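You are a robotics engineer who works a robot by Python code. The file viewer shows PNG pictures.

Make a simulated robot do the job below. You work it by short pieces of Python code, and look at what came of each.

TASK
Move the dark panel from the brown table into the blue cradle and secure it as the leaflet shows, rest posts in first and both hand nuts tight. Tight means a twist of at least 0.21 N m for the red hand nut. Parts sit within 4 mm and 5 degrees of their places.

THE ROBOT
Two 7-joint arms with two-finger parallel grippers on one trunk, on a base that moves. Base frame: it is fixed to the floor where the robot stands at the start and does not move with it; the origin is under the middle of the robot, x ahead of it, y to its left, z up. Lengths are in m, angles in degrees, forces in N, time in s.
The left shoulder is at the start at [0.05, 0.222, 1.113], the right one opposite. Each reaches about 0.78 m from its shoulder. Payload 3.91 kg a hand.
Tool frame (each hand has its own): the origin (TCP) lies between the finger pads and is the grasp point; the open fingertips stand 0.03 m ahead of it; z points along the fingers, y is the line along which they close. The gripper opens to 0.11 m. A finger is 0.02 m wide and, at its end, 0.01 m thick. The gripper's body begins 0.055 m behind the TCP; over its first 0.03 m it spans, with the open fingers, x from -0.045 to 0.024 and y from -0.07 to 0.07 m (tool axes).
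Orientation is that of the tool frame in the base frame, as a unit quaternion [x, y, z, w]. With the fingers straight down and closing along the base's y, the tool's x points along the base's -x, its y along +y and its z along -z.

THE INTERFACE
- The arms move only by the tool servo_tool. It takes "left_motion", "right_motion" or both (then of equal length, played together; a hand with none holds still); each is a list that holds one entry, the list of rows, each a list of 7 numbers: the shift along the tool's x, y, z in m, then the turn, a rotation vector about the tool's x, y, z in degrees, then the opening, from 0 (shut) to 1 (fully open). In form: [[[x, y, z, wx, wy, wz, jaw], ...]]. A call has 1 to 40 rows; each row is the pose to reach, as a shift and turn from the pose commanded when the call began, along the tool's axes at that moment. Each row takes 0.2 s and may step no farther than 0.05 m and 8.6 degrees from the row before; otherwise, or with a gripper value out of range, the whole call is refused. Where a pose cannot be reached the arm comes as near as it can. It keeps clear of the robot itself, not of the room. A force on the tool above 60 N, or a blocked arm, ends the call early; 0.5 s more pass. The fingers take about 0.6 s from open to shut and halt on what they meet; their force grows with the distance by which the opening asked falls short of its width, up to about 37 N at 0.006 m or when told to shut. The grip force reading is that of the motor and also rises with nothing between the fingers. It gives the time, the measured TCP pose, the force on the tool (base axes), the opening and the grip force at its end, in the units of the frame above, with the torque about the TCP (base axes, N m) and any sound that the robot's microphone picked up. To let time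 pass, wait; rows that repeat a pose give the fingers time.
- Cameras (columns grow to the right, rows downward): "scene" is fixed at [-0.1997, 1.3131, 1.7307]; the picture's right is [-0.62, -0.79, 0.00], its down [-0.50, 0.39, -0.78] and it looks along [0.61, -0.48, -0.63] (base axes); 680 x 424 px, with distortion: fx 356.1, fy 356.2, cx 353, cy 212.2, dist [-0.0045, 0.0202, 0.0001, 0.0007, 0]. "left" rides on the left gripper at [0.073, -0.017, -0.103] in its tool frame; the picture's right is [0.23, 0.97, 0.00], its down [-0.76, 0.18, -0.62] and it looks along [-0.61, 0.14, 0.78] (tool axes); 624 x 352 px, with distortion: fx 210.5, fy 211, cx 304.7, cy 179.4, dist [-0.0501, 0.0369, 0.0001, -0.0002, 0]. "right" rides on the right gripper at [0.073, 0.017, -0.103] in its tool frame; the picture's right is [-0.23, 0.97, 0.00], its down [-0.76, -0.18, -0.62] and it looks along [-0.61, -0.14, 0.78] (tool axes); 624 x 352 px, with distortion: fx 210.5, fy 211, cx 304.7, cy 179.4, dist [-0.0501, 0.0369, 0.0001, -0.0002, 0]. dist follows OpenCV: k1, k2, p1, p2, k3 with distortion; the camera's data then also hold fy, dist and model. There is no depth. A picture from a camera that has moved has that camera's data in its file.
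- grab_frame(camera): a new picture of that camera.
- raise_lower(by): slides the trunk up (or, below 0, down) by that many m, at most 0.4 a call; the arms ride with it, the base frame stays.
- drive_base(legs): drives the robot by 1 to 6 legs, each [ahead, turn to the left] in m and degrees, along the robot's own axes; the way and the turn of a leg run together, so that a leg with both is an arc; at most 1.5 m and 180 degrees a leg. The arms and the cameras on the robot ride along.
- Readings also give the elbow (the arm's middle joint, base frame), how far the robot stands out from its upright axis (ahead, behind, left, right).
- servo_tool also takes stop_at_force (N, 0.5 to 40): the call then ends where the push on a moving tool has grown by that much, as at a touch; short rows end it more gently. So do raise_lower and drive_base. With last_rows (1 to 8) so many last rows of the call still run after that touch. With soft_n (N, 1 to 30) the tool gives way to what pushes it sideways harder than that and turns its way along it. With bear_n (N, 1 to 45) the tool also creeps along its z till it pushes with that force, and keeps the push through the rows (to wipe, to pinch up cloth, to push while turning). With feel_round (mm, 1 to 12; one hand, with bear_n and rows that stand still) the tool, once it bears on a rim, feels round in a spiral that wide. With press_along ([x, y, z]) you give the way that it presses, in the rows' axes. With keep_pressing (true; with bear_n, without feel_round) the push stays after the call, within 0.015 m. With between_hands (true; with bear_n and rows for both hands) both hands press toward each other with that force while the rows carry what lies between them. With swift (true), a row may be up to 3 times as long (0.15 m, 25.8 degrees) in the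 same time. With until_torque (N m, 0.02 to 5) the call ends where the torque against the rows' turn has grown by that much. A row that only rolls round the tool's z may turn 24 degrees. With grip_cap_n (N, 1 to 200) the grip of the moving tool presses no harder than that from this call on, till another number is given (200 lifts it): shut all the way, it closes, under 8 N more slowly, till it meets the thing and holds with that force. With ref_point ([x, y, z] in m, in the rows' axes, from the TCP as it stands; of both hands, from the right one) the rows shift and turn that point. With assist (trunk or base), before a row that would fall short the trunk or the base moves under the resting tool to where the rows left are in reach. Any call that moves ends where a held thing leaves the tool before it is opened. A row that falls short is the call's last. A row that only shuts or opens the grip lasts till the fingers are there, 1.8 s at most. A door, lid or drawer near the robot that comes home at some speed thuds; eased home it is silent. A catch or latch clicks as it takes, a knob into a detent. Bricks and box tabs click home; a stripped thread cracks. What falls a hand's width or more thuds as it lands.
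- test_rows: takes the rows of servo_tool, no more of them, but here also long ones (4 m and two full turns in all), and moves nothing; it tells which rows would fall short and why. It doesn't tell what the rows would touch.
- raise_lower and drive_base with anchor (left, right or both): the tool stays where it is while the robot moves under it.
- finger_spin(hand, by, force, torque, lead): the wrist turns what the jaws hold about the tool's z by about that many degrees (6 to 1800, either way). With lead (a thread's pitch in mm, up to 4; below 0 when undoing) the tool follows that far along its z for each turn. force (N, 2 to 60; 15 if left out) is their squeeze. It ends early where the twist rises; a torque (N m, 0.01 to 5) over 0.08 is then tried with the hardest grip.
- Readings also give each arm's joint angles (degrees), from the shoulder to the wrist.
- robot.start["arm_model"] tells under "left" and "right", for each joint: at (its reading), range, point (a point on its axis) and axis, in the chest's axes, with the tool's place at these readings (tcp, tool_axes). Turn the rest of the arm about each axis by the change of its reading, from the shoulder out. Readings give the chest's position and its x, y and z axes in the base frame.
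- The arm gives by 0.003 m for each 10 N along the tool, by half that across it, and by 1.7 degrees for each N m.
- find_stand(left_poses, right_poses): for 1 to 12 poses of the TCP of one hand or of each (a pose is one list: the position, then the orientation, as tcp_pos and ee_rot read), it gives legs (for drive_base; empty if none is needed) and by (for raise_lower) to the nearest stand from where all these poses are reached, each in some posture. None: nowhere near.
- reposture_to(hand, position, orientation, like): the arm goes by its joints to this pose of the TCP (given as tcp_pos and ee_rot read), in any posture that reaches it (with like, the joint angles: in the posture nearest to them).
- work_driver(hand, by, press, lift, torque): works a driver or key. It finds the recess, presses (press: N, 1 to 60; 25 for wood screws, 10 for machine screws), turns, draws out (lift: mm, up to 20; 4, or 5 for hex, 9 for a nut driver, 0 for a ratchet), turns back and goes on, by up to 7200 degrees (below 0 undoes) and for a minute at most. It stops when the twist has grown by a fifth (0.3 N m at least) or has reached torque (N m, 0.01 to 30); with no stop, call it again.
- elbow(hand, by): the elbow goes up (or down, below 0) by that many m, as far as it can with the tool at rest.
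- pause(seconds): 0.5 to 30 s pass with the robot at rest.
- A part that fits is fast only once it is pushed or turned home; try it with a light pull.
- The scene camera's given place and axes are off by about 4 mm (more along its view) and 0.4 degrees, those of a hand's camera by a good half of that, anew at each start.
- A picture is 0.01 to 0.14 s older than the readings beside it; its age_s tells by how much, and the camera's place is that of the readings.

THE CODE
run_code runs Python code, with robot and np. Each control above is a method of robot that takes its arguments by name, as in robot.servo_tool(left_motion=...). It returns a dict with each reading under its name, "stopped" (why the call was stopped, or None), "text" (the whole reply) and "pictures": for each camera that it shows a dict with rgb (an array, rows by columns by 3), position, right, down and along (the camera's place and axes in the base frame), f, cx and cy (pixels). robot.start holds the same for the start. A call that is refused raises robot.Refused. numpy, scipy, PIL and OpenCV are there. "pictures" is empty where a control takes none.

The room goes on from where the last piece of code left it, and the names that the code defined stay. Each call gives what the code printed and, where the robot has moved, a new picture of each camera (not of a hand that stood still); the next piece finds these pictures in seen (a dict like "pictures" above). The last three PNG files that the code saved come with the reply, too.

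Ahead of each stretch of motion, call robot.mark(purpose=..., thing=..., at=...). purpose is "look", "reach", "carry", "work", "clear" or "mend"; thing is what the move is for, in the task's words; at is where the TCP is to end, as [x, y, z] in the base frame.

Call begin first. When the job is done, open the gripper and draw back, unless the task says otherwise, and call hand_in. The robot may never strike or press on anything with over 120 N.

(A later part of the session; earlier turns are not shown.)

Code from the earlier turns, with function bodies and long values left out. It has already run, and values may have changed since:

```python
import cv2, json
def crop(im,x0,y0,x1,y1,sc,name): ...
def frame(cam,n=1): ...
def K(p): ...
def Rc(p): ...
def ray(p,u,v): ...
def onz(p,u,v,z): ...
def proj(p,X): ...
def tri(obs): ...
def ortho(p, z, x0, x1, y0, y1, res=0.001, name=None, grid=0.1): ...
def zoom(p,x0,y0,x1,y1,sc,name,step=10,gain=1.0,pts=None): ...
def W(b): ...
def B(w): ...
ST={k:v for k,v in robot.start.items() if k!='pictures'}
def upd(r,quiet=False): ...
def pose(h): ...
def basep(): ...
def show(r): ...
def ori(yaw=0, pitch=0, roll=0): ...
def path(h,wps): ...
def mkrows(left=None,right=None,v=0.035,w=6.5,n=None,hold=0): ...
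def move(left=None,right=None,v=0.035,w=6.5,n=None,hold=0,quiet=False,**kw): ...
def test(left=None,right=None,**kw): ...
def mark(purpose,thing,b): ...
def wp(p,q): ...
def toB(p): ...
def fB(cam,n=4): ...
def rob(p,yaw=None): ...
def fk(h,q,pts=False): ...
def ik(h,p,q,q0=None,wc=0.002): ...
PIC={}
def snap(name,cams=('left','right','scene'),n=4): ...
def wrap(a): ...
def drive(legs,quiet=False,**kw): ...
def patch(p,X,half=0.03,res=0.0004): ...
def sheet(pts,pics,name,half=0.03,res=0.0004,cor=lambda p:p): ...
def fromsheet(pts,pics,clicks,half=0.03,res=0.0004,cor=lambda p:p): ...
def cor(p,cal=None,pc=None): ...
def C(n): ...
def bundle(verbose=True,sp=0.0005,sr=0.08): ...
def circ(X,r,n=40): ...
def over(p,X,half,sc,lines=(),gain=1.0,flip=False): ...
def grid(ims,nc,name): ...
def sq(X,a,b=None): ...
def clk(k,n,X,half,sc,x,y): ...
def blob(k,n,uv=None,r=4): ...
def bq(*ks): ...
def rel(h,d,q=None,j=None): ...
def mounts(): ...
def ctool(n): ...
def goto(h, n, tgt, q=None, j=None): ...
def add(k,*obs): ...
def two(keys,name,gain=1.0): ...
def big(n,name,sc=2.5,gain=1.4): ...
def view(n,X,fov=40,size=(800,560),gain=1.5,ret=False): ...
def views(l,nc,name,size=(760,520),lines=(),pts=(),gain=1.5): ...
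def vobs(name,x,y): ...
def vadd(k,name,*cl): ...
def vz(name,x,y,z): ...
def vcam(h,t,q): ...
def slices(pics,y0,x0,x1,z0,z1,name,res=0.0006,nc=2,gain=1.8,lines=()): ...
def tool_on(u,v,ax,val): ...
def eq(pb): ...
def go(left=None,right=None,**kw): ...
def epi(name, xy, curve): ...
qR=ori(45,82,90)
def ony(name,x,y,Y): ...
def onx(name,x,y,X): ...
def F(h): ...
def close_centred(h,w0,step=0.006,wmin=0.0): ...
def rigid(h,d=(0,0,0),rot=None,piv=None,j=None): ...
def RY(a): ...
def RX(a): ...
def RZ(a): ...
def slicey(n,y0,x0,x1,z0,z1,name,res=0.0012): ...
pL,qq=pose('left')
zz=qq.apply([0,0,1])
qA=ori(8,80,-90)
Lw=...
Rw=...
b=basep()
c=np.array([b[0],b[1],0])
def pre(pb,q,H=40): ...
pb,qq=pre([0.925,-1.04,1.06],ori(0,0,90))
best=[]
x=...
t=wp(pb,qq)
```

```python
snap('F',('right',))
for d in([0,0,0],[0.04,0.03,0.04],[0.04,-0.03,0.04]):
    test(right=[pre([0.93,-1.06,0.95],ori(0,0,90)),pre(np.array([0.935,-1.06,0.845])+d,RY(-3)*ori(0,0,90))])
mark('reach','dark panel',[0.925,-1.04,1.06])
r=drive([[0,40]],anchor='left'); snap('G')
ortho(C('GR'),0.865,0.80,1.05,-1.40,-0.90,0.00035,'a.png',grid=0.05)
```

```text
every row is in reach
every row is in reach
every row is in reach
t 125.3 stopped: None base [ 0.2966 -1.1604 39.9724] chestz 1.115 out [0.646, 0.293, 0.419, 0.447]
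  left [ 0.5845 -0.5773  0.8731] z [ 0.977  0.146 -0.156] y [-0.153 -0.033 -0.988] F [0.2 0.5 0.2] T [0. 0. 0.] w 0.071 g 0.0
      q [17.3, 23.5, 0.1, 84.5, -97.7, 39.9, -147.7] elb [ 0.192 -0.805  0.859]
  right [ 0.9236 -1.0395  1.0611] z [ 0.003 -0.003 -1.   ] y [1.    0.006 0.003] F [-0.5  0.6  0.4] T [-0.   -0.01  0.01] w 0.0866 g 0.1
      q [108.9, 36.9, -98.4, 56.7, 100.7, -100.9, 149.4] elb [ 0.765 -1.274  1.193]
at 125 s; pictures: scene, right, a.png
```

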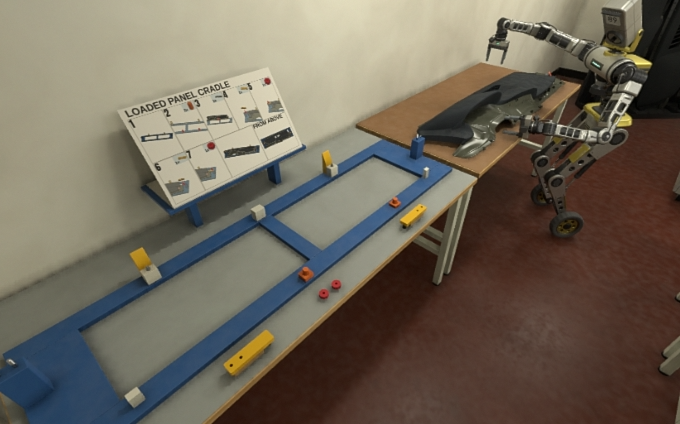

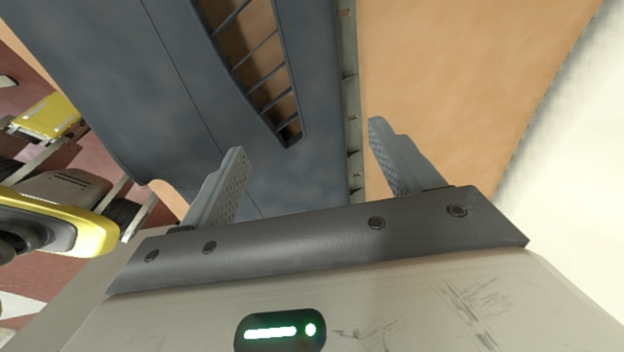

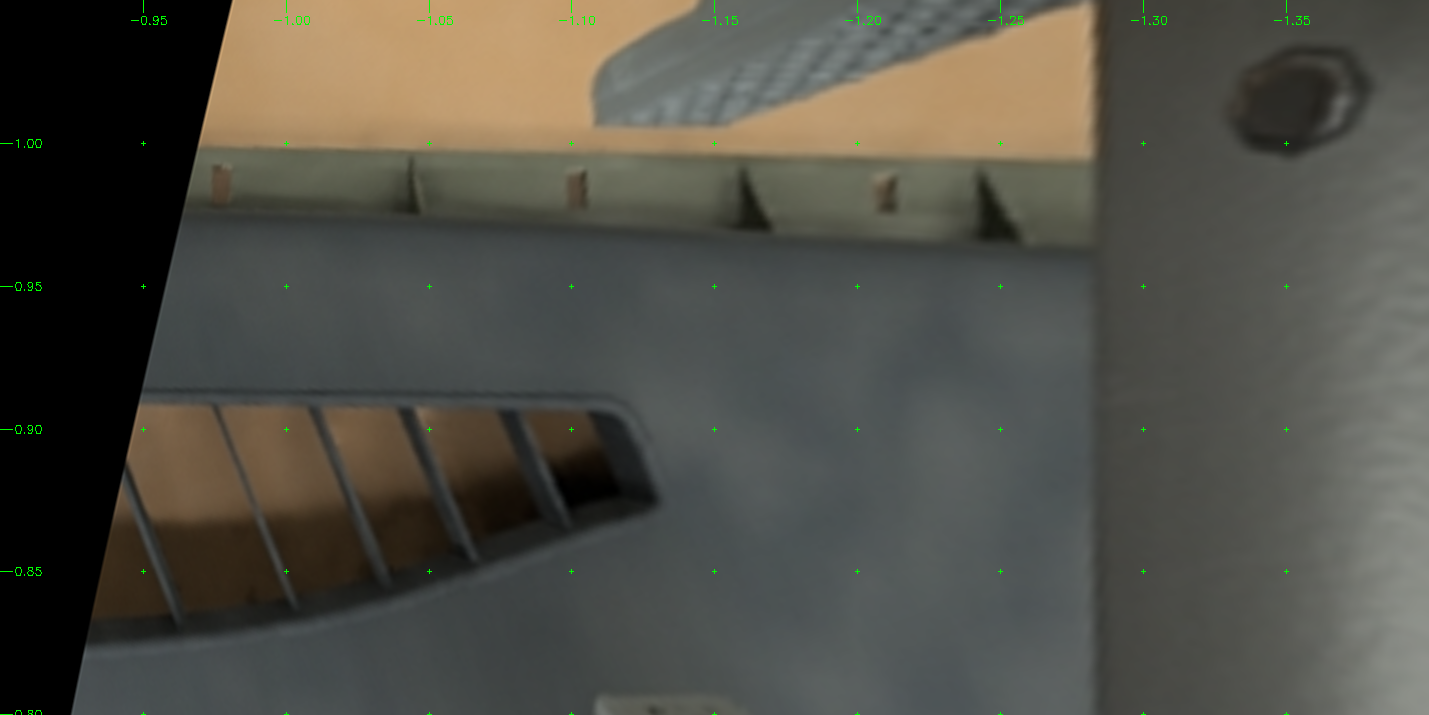

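```python
qA=ori(5,84,-90); qV=ori(-1.2,0,90)
gA=np.array([0.683,-0.575,0.878]); gV=np.array([0.9415,-1.102,0.843])
mark('reach','dark panel',gV)
r=go([([0.63,-0.577,0.879],qA,0.55)],[([gV[0],gV[1],0.915],qV,0.70)],v=0.025,quiet=True)
r=go([(gA,qA)],v=0.008,stop_at_force=5)
snap('H',('left','right'))
t,q=ctool('HR'); w=ST['right_gripper_width']; print(t,w)
def rect(t,q,y0,y1,z): return [np.r_[(t+q.apply([x,y,0.03]))[:2],z] for x,y in((.01,y0),(-.01,y0),(-.01,y1),(.01,y1),(.01,y0))]
views([('HR',[0.94,-1.10,0.86],60),('GR',[0.94,-1.10,0.86],32),('HL',[0.68,-0.575,0.88],80)],2,'a.png',gain=2.0,lines=[rect(t,q,-w/2,-w/2-0.015,0.862),rect(t,q,w/2,w/2+0.015,0.845)])
```

```text
t 130.1 stopped: None base [ 0.2965 -1.1602 39.9724] chestz 1.1151 out [0.707, 0.293, 0.366, 0.502]
  left [ 0.683  -0.5731  0.8788] z [ 0.991  0.091 -0.1  ] y [-0.1   -0.013 -0.995] F [-0.3 -0.4 -0.4] T [ 0.05 -0.03 -0.03] w 0.062 g 0.1
      q [34.6, 14.1, -5.0, 61.4, -92.4, 38.8, -163.0] elb [ 0.284 -0.789  0.891]
  right [ 0.9447 -1.1028  0.914 ] z [ 0.002 -0.006 -1.   ] y [ 1.    -0.019  0.002] F [ 0.2  0.5 -0.4] T [-0.   -0.02  0.01] w 0.0776 g 0.0
      q [95.6, 50.2, -101.8, 68.7, 95.9, -84.5, 149.0] elb [ 0.774 -1.336  1.13 ]
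  * left joints allow a turn about the tool's z of [0.0, -340.0]
[ 0.9433 -1.1026  0.9137] 0.0776
at 130 s; pictures: scene, right, left, a.png
```

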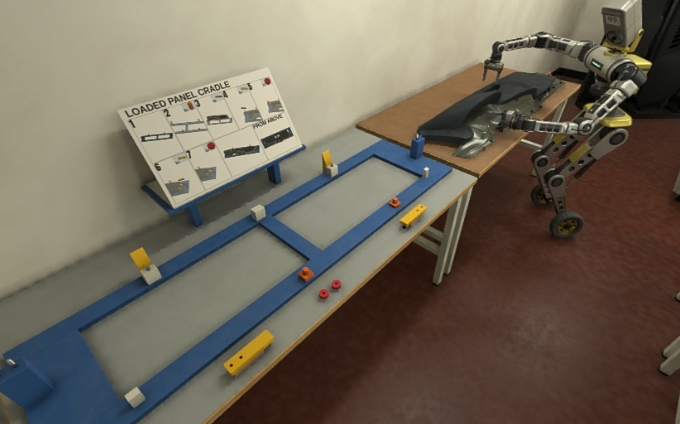

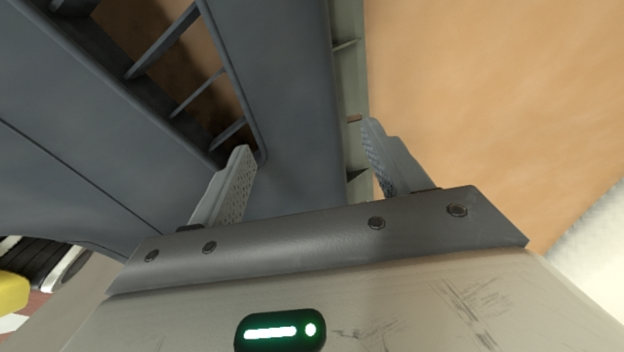

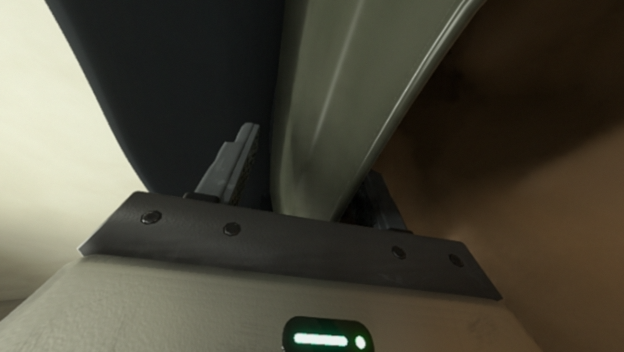

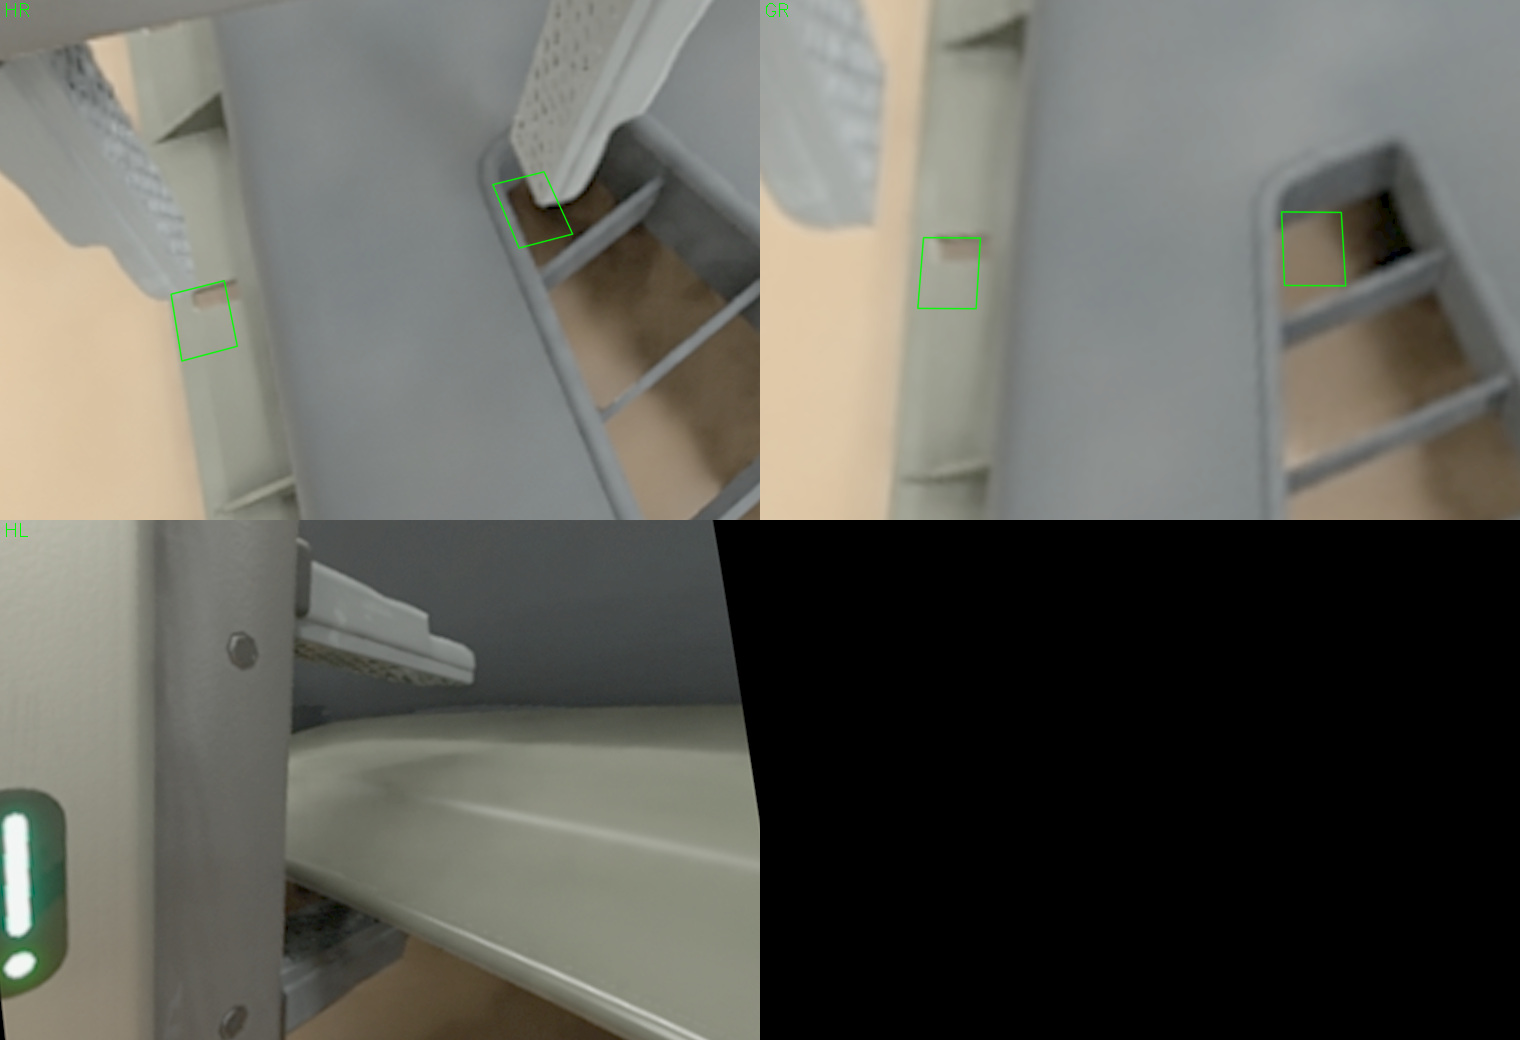

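```python
r=go(right=[rel('right',[-0.002,0.0,-0.012]),rel('right',[-0.002,0.0,-0.0707])],v=0.007,stop_at_force=5)
snap('I',('right',))
views([('IR',[0.94,-1.09,0.85],80)],1,'a.png',gain=2.0)
```

```text
t 133.7 stopped: stopped in row 12 (right hand): the force on the tool changed by as much as was asked; the commanded pose now lies on the row's line, as far along as the tool got base [ 0.2968 -1.1605 39.9688] chestz 1.115 out [0.708, 0.293, 0.365, 0.499]
  left [ 0.6845 -0.5733  0.8788] z [ 0.99   0.093 -0.102] y [-0.101 -0.013 -0.995] F [-0.1  0.1 -0.4] T [-0.02 -0.02 -0.04] w 0.062 g 0.0
      q [34.6, 14.0, -4.9, 61.3, -92.3, 38.8, -163.2] elb [ 0.286 -0.789  0.886]
  right [ 0.9388 -1.1017  0.8481] z [ 0.004 -0.005 -1.   ] y [ 1.    -0.017  0.004] F [ 1.3 -3.1 -1. ] T [ 0.01 -0.    0.15] w 0.0775 g 0.0
      q [87.6, 49.5, -101.8, 68.2, 93.4, -77.0, 149.4] elb [ 0.776 -1.329  1.1  ]
  * right joints allow a turn about the tool's z of [20.0, -320.0]
  * stopped in row 12 (right hand) the force on the tool changed by as much as was asked; the commanded pose now lies on the row's line, as far along as the tool got
at 134 s; pictures: scene, right, a.png
```

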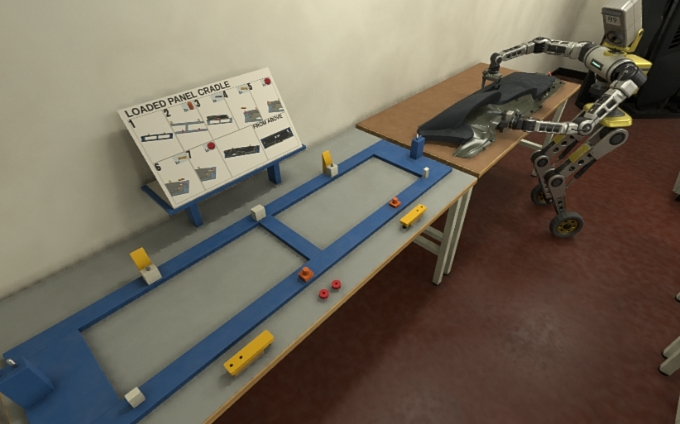

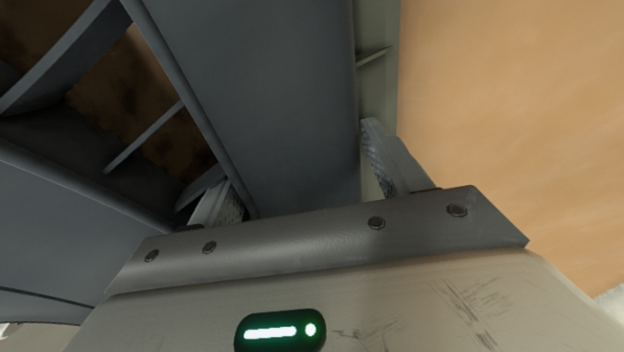

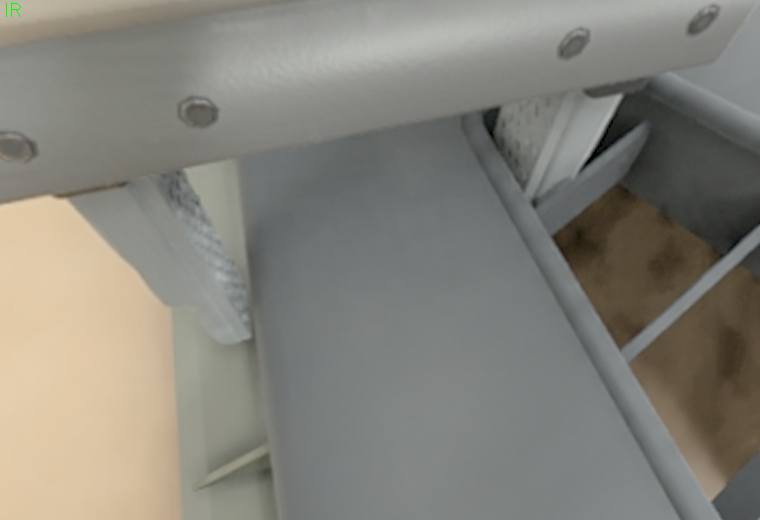

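```python
move(right=[rel('right',[0.002,-0.001,0],None,0.64)],n=1,quiet=True); print(ST['right_gripper_width'],F('right'))
move(right=[(None,None,0.0)],n=1,quiet=True); print(ST['right_gripper_width'],ST['right_grip_force'],F('right'))
r=move(left=[(None,None,0.0)],n=1,grip_cap_n=10)
snap('J',n=6)
```

```text
0.0709 [-1.996   0.7656  0.1   ]
0.0706 35.4 [-3.3541 -0.0061  0.    ]
t 137.9 stopped: None base [ 0.2963 -1.1598 39.9768] chestz 1.115 out [0.706, 0.293, 0.365, 0.499]
  left [ 0.6849 -0.5727  0.8789] z [ 0.992  0.094 -0.088] y [-0.087 -0.018 -0.996] F [-0.1  2.7  0.3] T [-0.06 -0.64  0.06] w 0.0273 g 10.0
      q [34.5, 13.6, -4.4, 60.9, -91.2, 38.8, -164.5] elb [ 0.288 -0.791  0.887]
  right [ 0.9413 -1.1026  0.8467] z [ 0.008 -0.001 -1.   ] y [ 1.    -0.019  0.008] F [-4.9  0.1 -0.9] T [ 0.13 -0.41  0.03] w 0.0706 g 35.1
      q [87.6, 49.6, -101.7, 68.2, 93.2, -76.6, 149.5] elb [ 0.776 -1.329  1.1  ]
  * left_mean force [0.0, 0.45, 0.08]
  * right_mean force [-3.98, 0.01, -0.06]
  * left joints allow a turn about the tool's z of [0.0, -340.0]
at 138 s; pictures: scene, right, left
```

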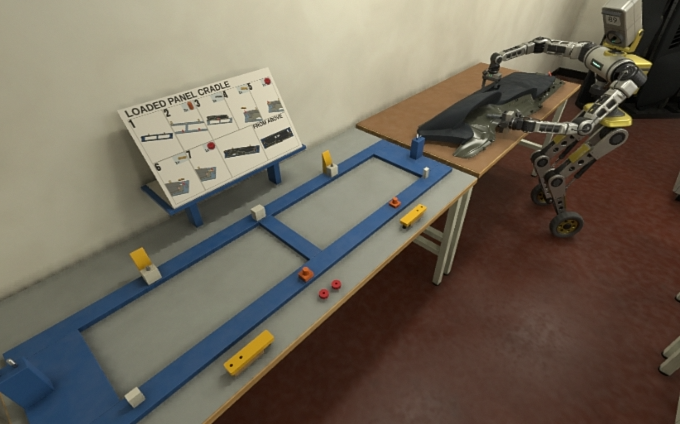

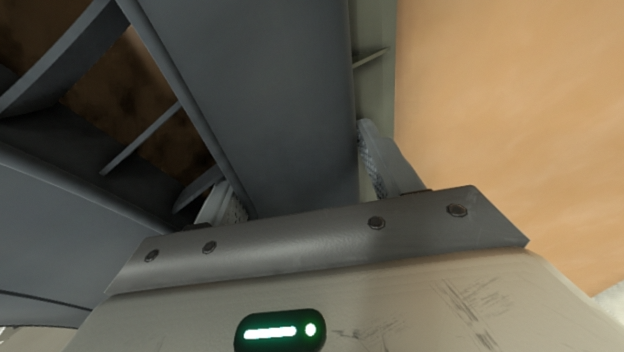

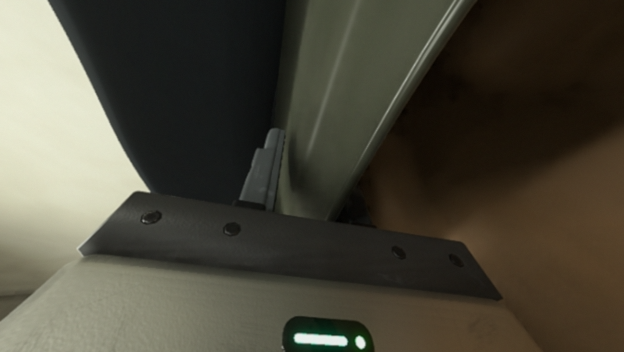

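```python
mark('carry','dark panel',pose('right')[0]+[0,0,0.2])
r=upd(robot.raise_lower(by=0.022))
snap('K',n=6)
grid([PIC['JR']['rgb'],PIC['KR']['rgb'],PIC['JL']['rgb'],PIC['KL']['rgb']],2,'a.png')
views([('JS',[0.78,-0.6,0.85],22),('KS',[0.78,-0.6,0.85],22)],2,'b.png')
def com():
    Ft=sum(F(h) for h in('left','right')); T=sum(np.cross(pose(h)[0]-[0,0,pose('left')[0][2]],F(h))+B(ST[h+'_wrist_torque']) for h in('left','right'))
    print('total',Ft.round(1),'com',-T[1]/Ft[2],T[0]/Ft[2])
com()
```

```text
t 139.1 stopped: None base [ 0.3007 -1.16   39.9724] chestz 1.1357 out [0.707, 0.293, 0.364, 0.499]
  left [ 0.6852 -0.5722  0.8942] z [ 0.991  0.098 -0.092] y [-0.091 -0.02  -0.996] F [ -0.1   1.5 -13.1] T [-0.07 -0.6  -0.01] w 0.025 g 6.8
      q [34.3, 13.5, -4.2, 61.1, -91.3, 38.7, -164.4] elb [ 0.287 -0.791  0.91 ]
  right [ 0.9433 -1.1017  0.868 ] z [ 0.018 -0.019 -1.   ] y [ 1.    -0.025  0.018] F [  1.6  -1.7 -19.5] T [-0.51 -0.53 -0.12] w 0.0681 g 34.2
      q [87.8, 49.3, -101.9, 68.2, 92.2, -77.2, 150.4] elb [ 0.773 -1.331  1.124]
total [  1.5  -0.2 -32.6] com 0.8037760053748446 -0.8697728808222324
at 140 s; pictures: scene, right, left, a.png, b.png
```

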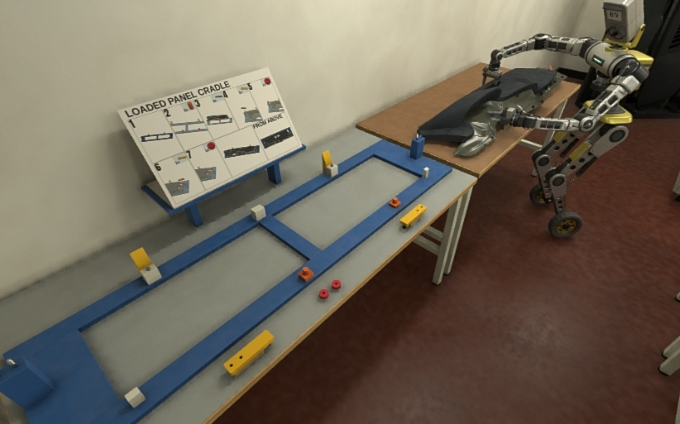

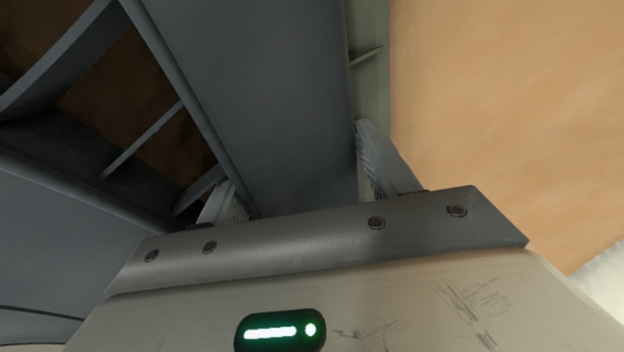

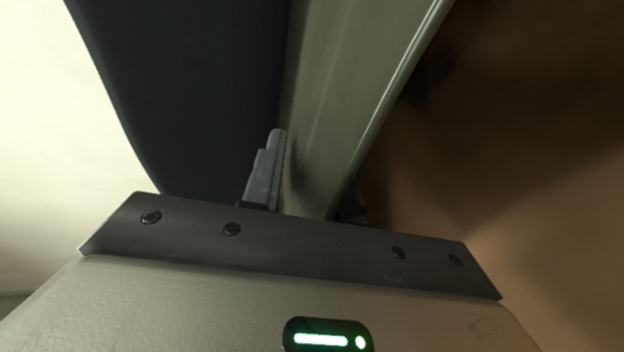

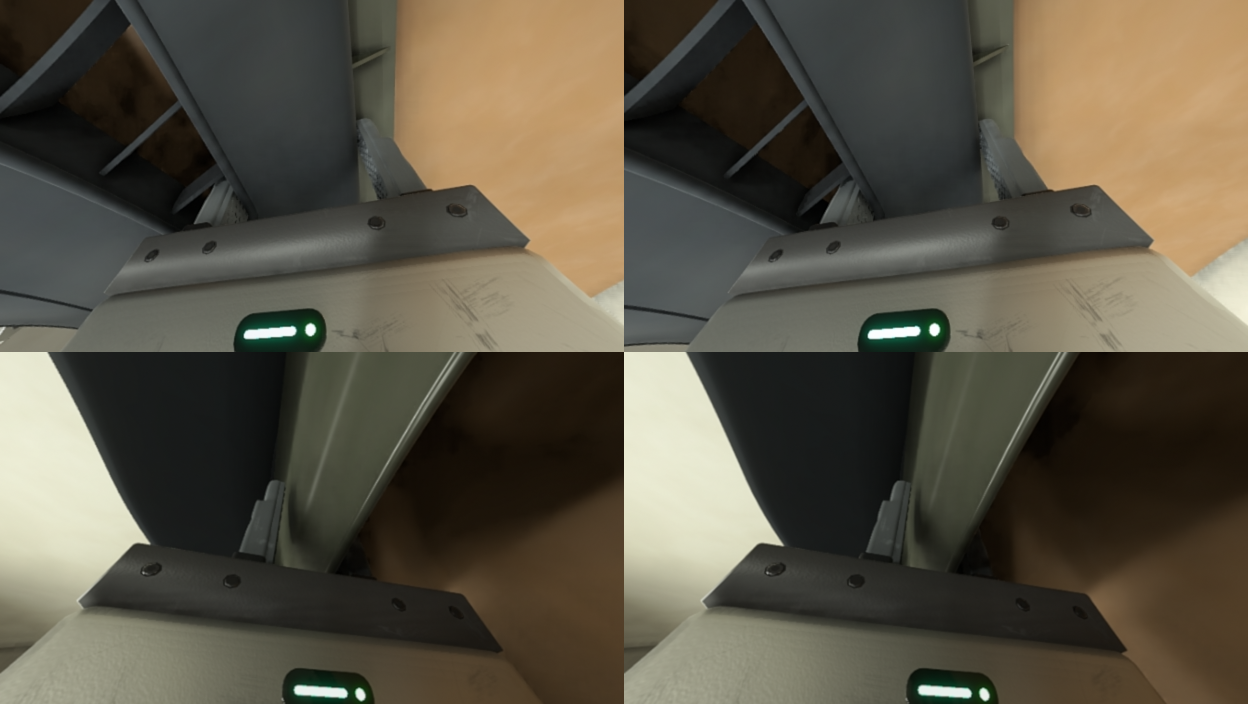

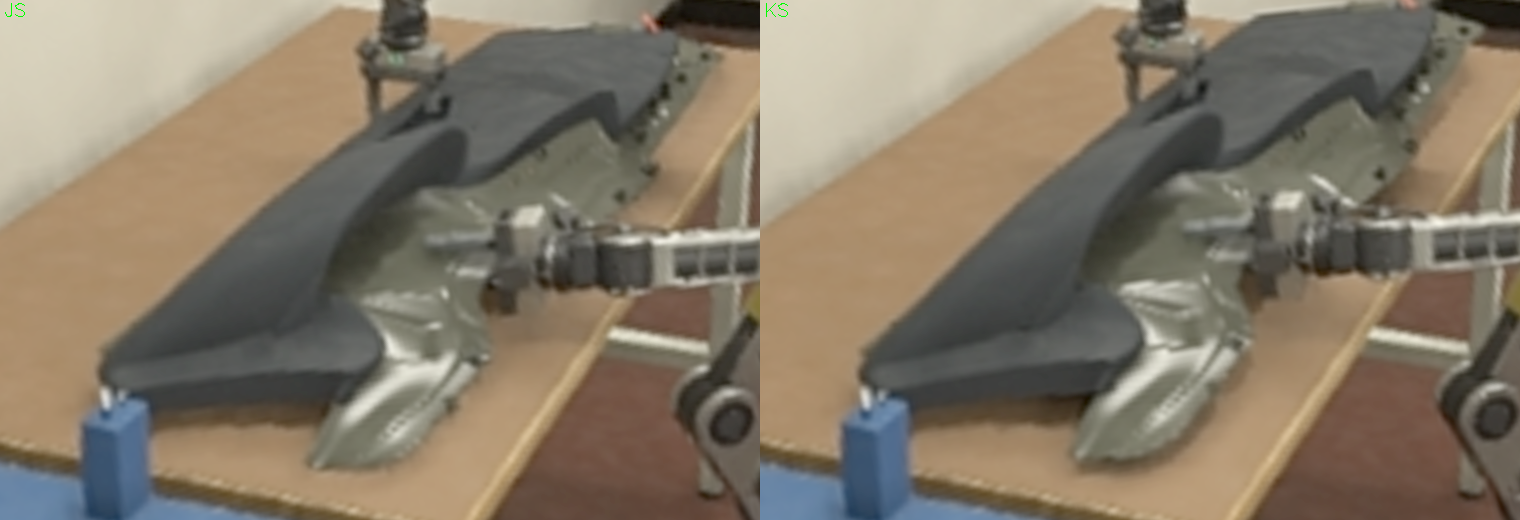

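```python
slices(['GR','HR','IR','JR','rR','uR'],-1.075,0.87,1.02,0.79,0.89,'a.png',res=0.0003,nc=3,gain=2.2)
views([('rR',[0.90,-0.90,0.86],14),('IR',[0.98,-1.07,0.83],50),('KR',[0.98,-1.07,0.85],50),('yR',[0.90,-1.56,0.84],25)],2,'b.png',gain=2.3)
```

```text
at 140 s; pictures: a.png, b.png
```

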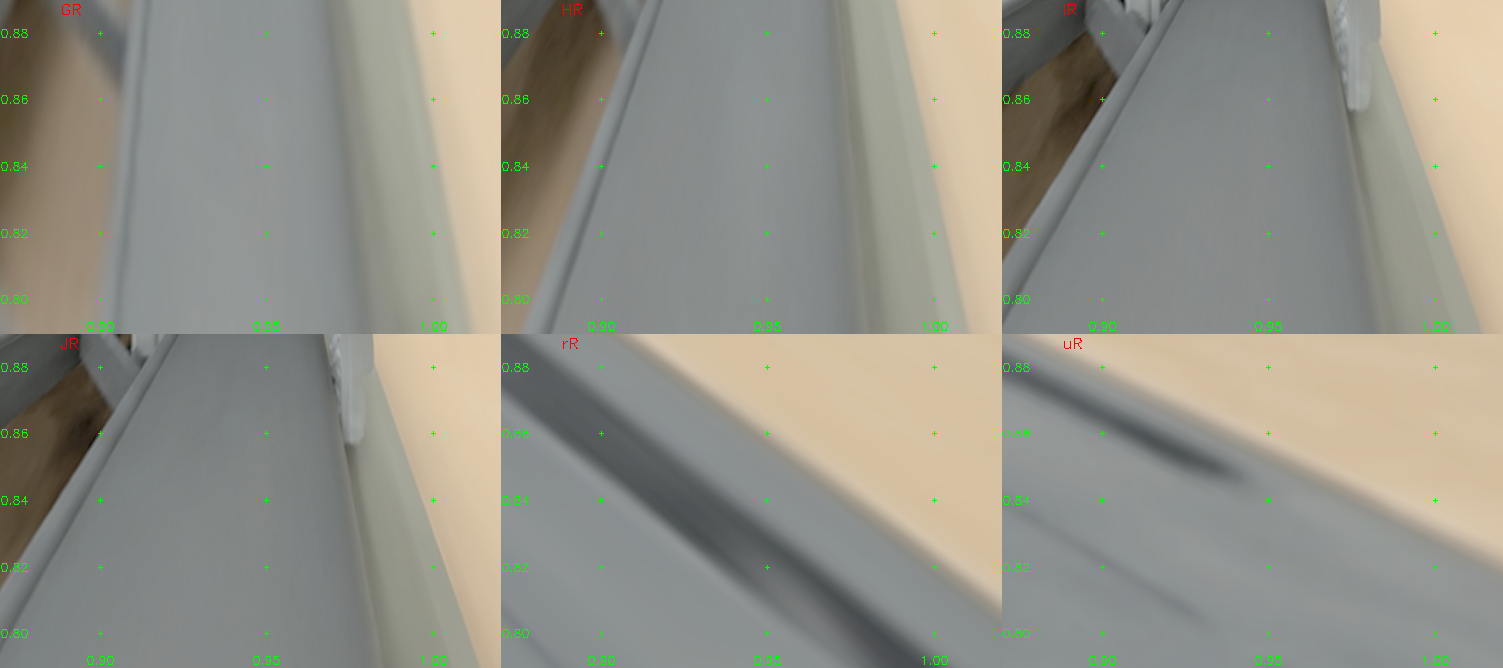

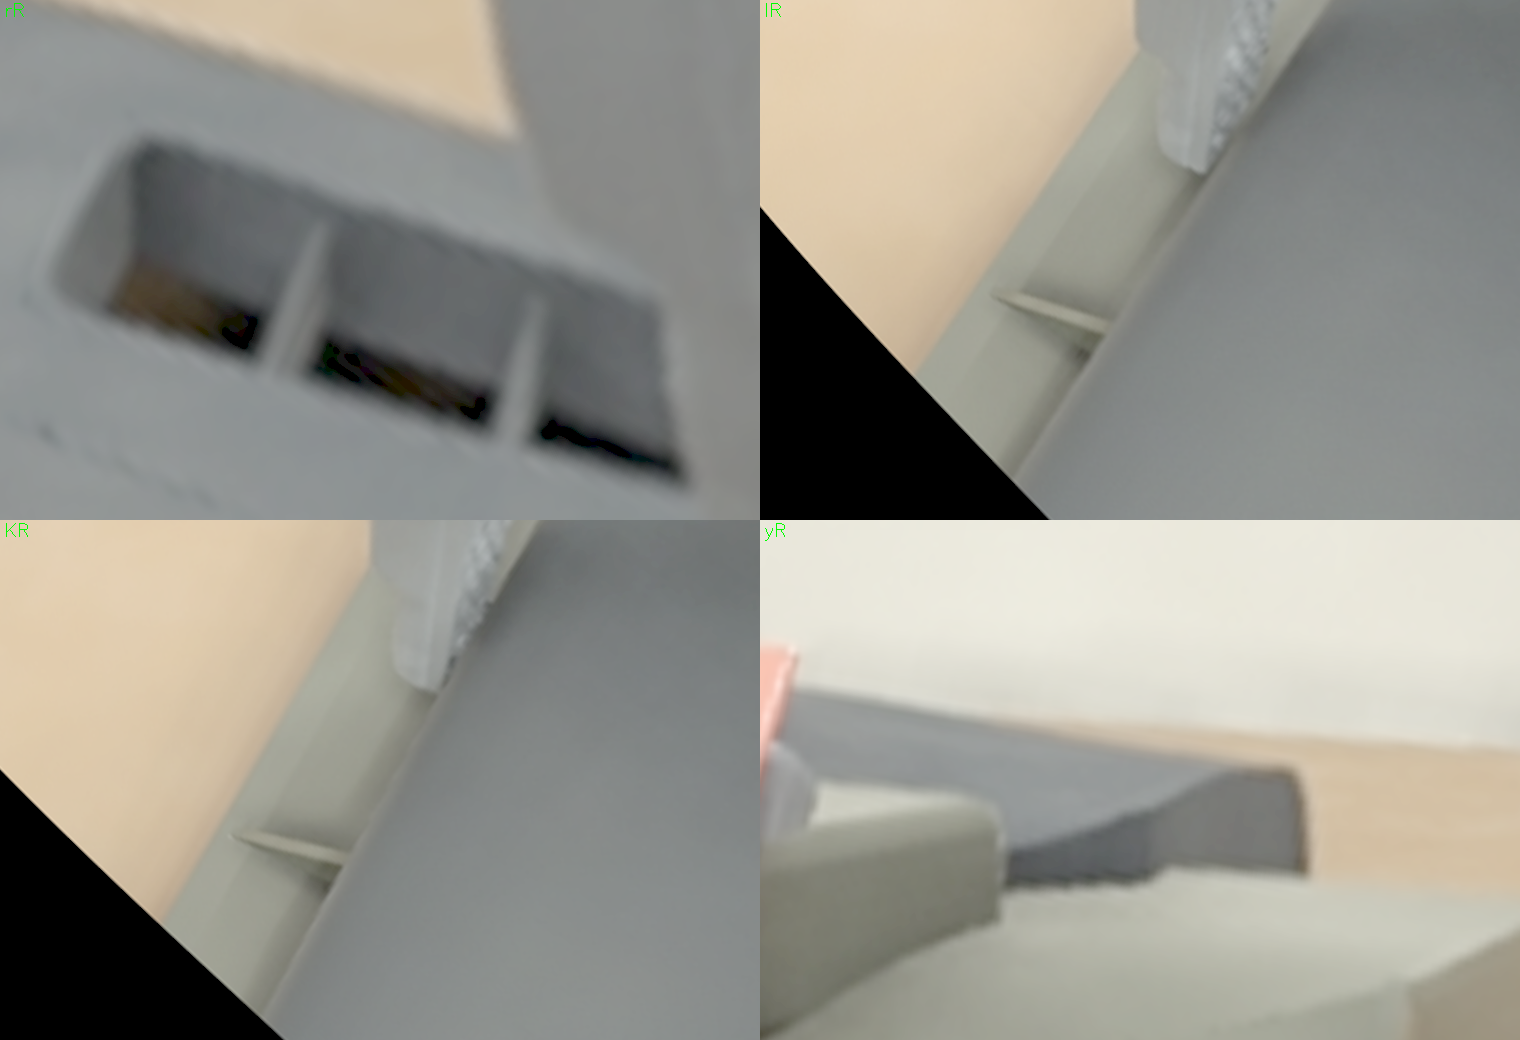

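```python
r=go(right=[rigid('right',[0,0,0],RY(-6),pose('right')[0]+[0,0,-0.003])],n=5,hold=2)
snap('L',n=6); com()
grid([PIC['KR']['rgb'],PIC['LR']['rgb'],PIC['KL']['rgb'],PIC['LL']['rgb']],2,'a.png')
views([('KS',[0.78,-0.6,0.85],22),('LS',[0.78,-0.6,0.85],22)],2,'b.png')
```

```text
t 144.6 stopped: None base [ 0.3006 -1.16   39.9724] chestz 1.1358 out [0.706, 0.293, 0.364, 0.508]
  left [ 0.6849 -0.5726  0.8947] z [ 0.993  0.087 -0.077] y [-0.076 -0.02  -0.997] F [-0.1 -0.8 -8.3] T [-0.14 -1.08 -0.1 ] w 0.0275 g 13.0
      q [34.3, 13.1, -3.5, 60.4, -89.7, 39.5, -166.7] elb [ 0.289 -0.793  0.907]
  right [ 0.9415 -1.1026  0.8696] z [ 0.091 -0.011 -0.996] y [ 0.995 -0.029  0.091] F [ -0.    0.9 -18.2] T [-0.18  0.35 -0.04] w 0.0677 g 33.3
      q [88.4, 51.7, -102.5, 74.2, 87.8, -74.6, 155.2] elb [ 0.773 -1.338  1.126]
  * left_mean force [-0.31, -0.32, -8.73]
  * right_mean force [0.27, 0.08, -19.1]
  * right joints allow a turn about the tool's z of [10.0, -320.0]
total [ -0.2   0.1 -26.5] com 0.833496945566185 -0.9251861226483928
at 145 s; pictures: scene, right, a.png, b.png
```

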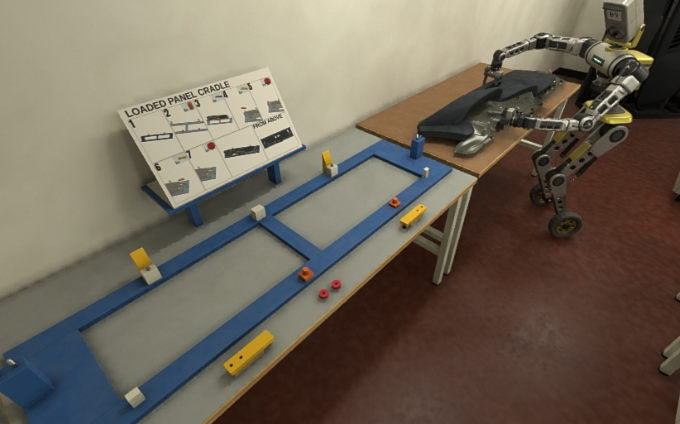

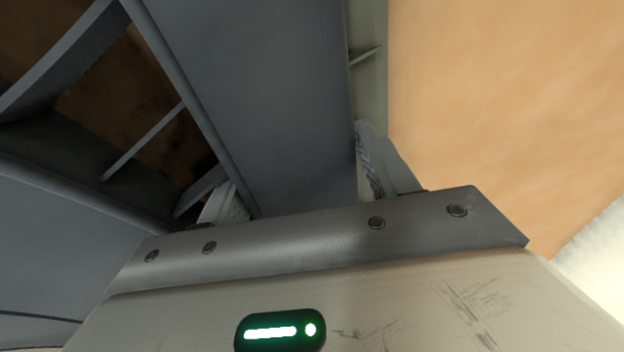

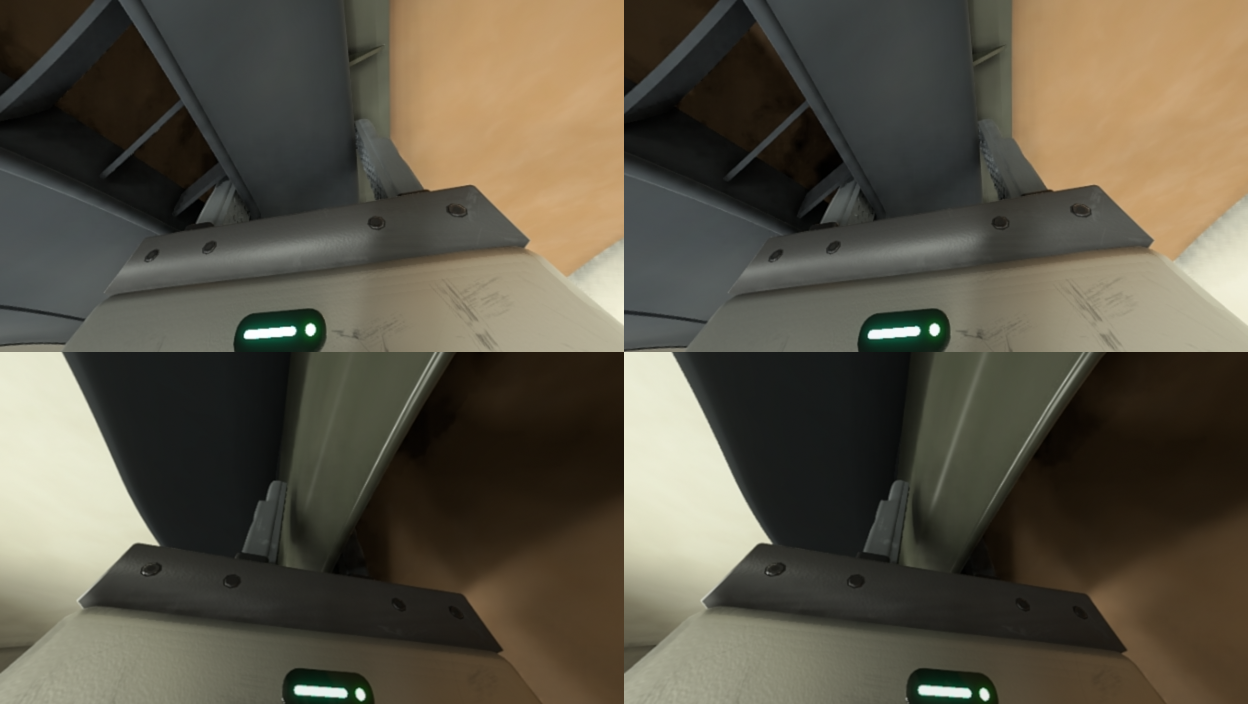

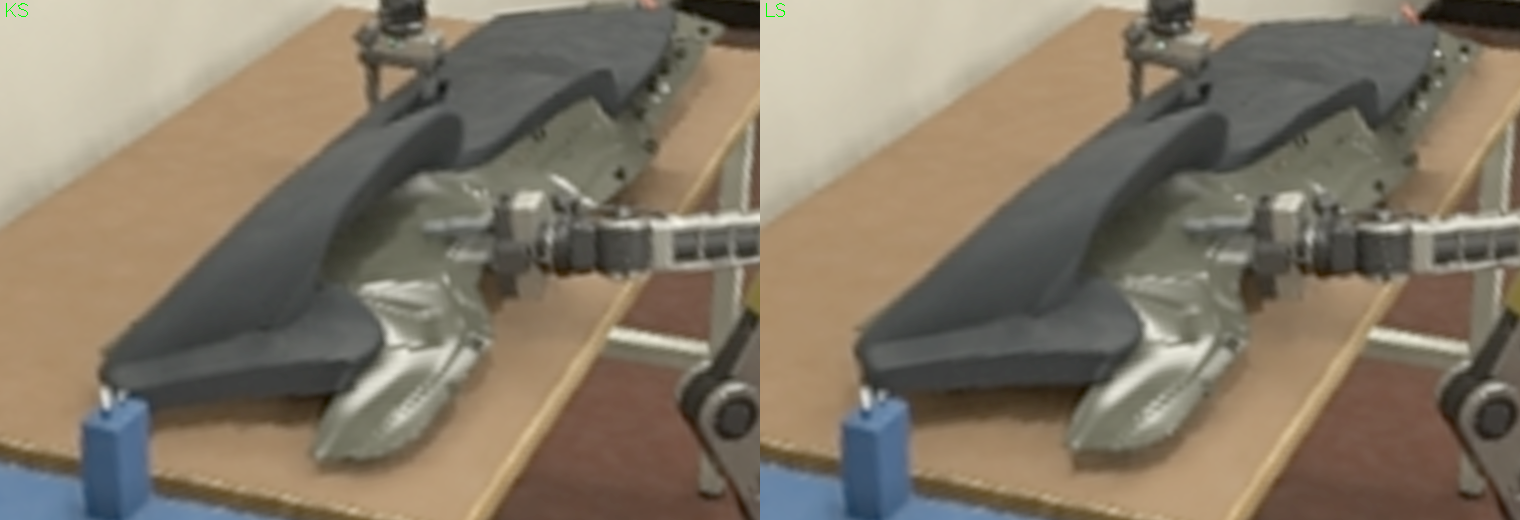

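```python
r=upd(robot.pause(seconds=1.5)); com()
snap('M',n=6)
def flow(a,b,pts,h=14):
    A=cv2.cvtColor(PIC[a]['rgb'],cv2.COLOR_RGB2GRAY); Bb=cv2.cvtColor(PIC[b]['rgb'],cv2.COLOR_RGB2GRAY); out=[]
    for u,v in pts:
        a_=cv2.resize(A[v-h:v+h,u-h:u+h],None,fx=5,fy=5,interpolation=cv2.INTER_CUBIC); m=8
        b_=cv2.resize(Bb[v-h-m:v+h+m,u-h-m:u+h+m],None,fx=5,fy=5,interpolation=cv2.INTER_CUBIC)
        res=cv2.matchTemplate(b_,a_,cv2.TM_CCOEFF_NORMED); _,mx,_,loc=cv2.minMaxLoc(res); out.append((round(loc[0]/5-m,1),round(loc[1]/5-m,1),round(mx,2)))
    return out
FP=[(372,52),(175,104),(108,176),(180,212)]
print(flow('JR','KR',FP),flow('KR','LR',FP),flow('LR','MR',FP),sep='\n')
views([('JS',[0.78,-0.33,0.84],13),('MS',[0.78,-0.33,0.84],13),('JS',[0.72,-1.4,0.84],11),('MS',[0.72,-1.4,0.84],11)],2,'b.png')
```

```text
t 146.1 stopped: None base [ 0.3007 -1.16   39.9724] chestz 1.1358 out [0.706, 0.293, 0.364, 0.508]
  left [ 0.6849 -0.5725  0.8946] z [ 0.993  0.085 -0.078] y [-0.076 -0.022 -0.997] F [ 0.1 -0.9 -8.3] T [-0.19 -1.12 -0.07] w 0.0275 g 12.8
      q [34.3, 13.1, -3.5, 60.4, -89.7, 39.5, -166.7] elb [ 0.289 -0.793  0.907]
  right [ 0.9414 -1.1025  0.8692] z [ 0.091 -0.011 -0.996] y [ 0.995 -0.029  0.091] F [ -0.5   2.4 -18.9] T [-0.18  0.31 -0.04] w 0.0677 g 33.5
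      q [88.4, 51.7, -102.5, 74.2, 87.7, -74.5, 155.2] elb [ 0.773 -1.338  1.126]
  * left_mean force [0.64, -1.4, -8.78]
  * right_mean force [-1.04, 1.51, -18.93]
total [ -0.3   1.5 -27.2] com 0.8335653694111035 -0.9294496226017659
[(-4.6, -1.6, 0.97), (2.4, -1.0, 0.98), (0.0, 2.8, 0.98), (1.4, 1.8, 0.97)]
[(-1.0, -0.4, 0.99), (1.6, 1.0, 0.99), (0.0, 2.8, 0.99), (0.6, 1.6, 0.98)]
[(0.0, 0.0, 1.0), (0.0, 0.0, 1.0), (0.0, 0.0, 1.0), (0.0, 0.0, 1.0)]
at 146 s; pictures: scene, b.png
```

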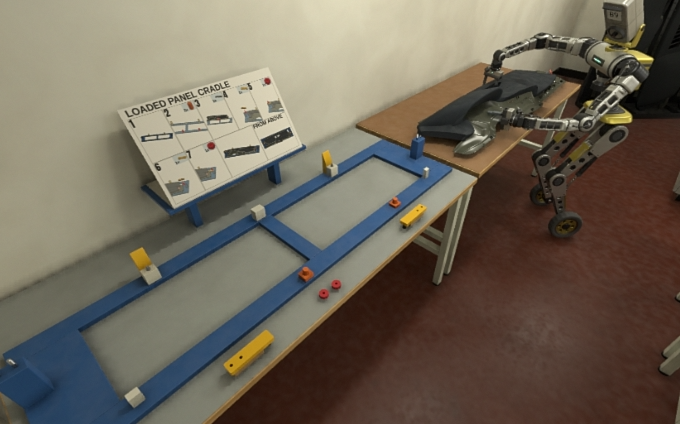

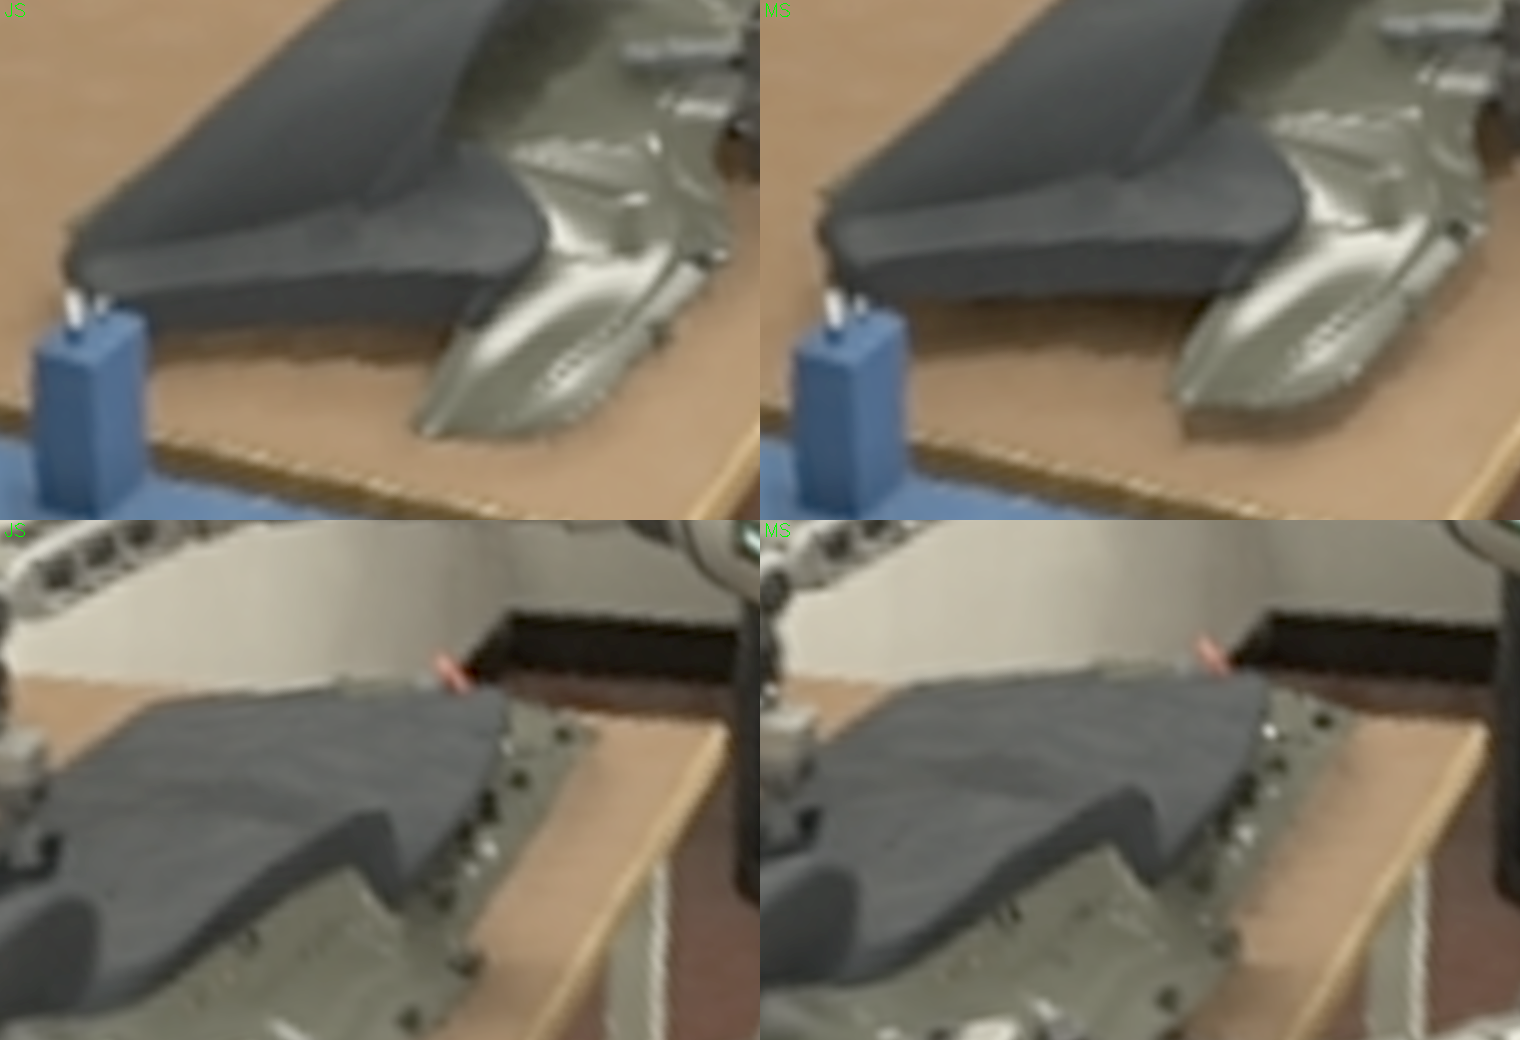

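```python
def both(d=(0,0,0),rot=None,piv=None): return [rigid('left',d,rot,piv)],[rigid('right',d,rot,piv)]
test(*both([0,0,0.08]))
mark('carry','dark panel',[0.99,0.58,1.05])
r=upd(robot.raise_lower(by=0.095),True); com(); print(r['stopped'],ST['left_gripper_width'],ST['right_gripper_width'])
snap('N',('right',)); print(flow('MR','NR',FP))
if not r['stopped'] and ST['right_gripper_width']>0.0665:
    r=go(*both([0,0,0.085]),v=0.014); com()
    snap('O'); print(flow('MR','OR',FP))
```

```text
every row is in reach
total [  1.2  -0.3 -34.2] com 0.8081630558381141 -0.8520508353400623
None 0.0275 0.0677
[(0.2, -0.2, 0.99), (0.2, 0.0, 0.82), (0.0, 0.4, 1.0), (0.2, 0.0, 0.99)]
t 150.0 stopped: None base [ 0.3001 -1.1605 39.9724] chestz 1.2322 out [0.709, 0.293, 0.372, 0.513]
  left [ 0.6879 -0.572   1.0794] z [ 0.992  0.094 -0.083] y [-0.081 -0.025 -0.996] F [  0.8  -1.6 -14.1] T [-0.24 -0.99  0.2 ] w 0.028 g 12.1
      q [38.1, 18.5, -8.6, 72.7, -102.6, 39.4, -141.4] elb [ 0.28  -0.767  1.023]
  right [ 0.9402 -1.1052  1.0485] z [ 0.09  -0.007 -0.996] y [ 0.995 -0.035  0.09 ] F [ -0.3   1.3 -17.8] T [-0.13  0.25 -0.18] w 0.0677 g 33.2
      q [97.3, 53.5, -99.8, 77.0, 90.2, -85.0, 155.2] elb [ 0.771 -1.353  1.252]
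  * left joints allow a turn about the tool's z of [30.0, -340.0]
  * right joints allow a turn about the tool's z of [10.0, -320.0]
total [  0.6  -0.3 -31.9] com 0.8055154991566699 -0.8591682763166888
[(0.0, -0.2, 0.98), (-8.0, -2.6, 0.0), (0.2, 0.4, 1.0), (0.2, 0.0, 0.99)]
at 150 s; pictures: scene, right, left
```

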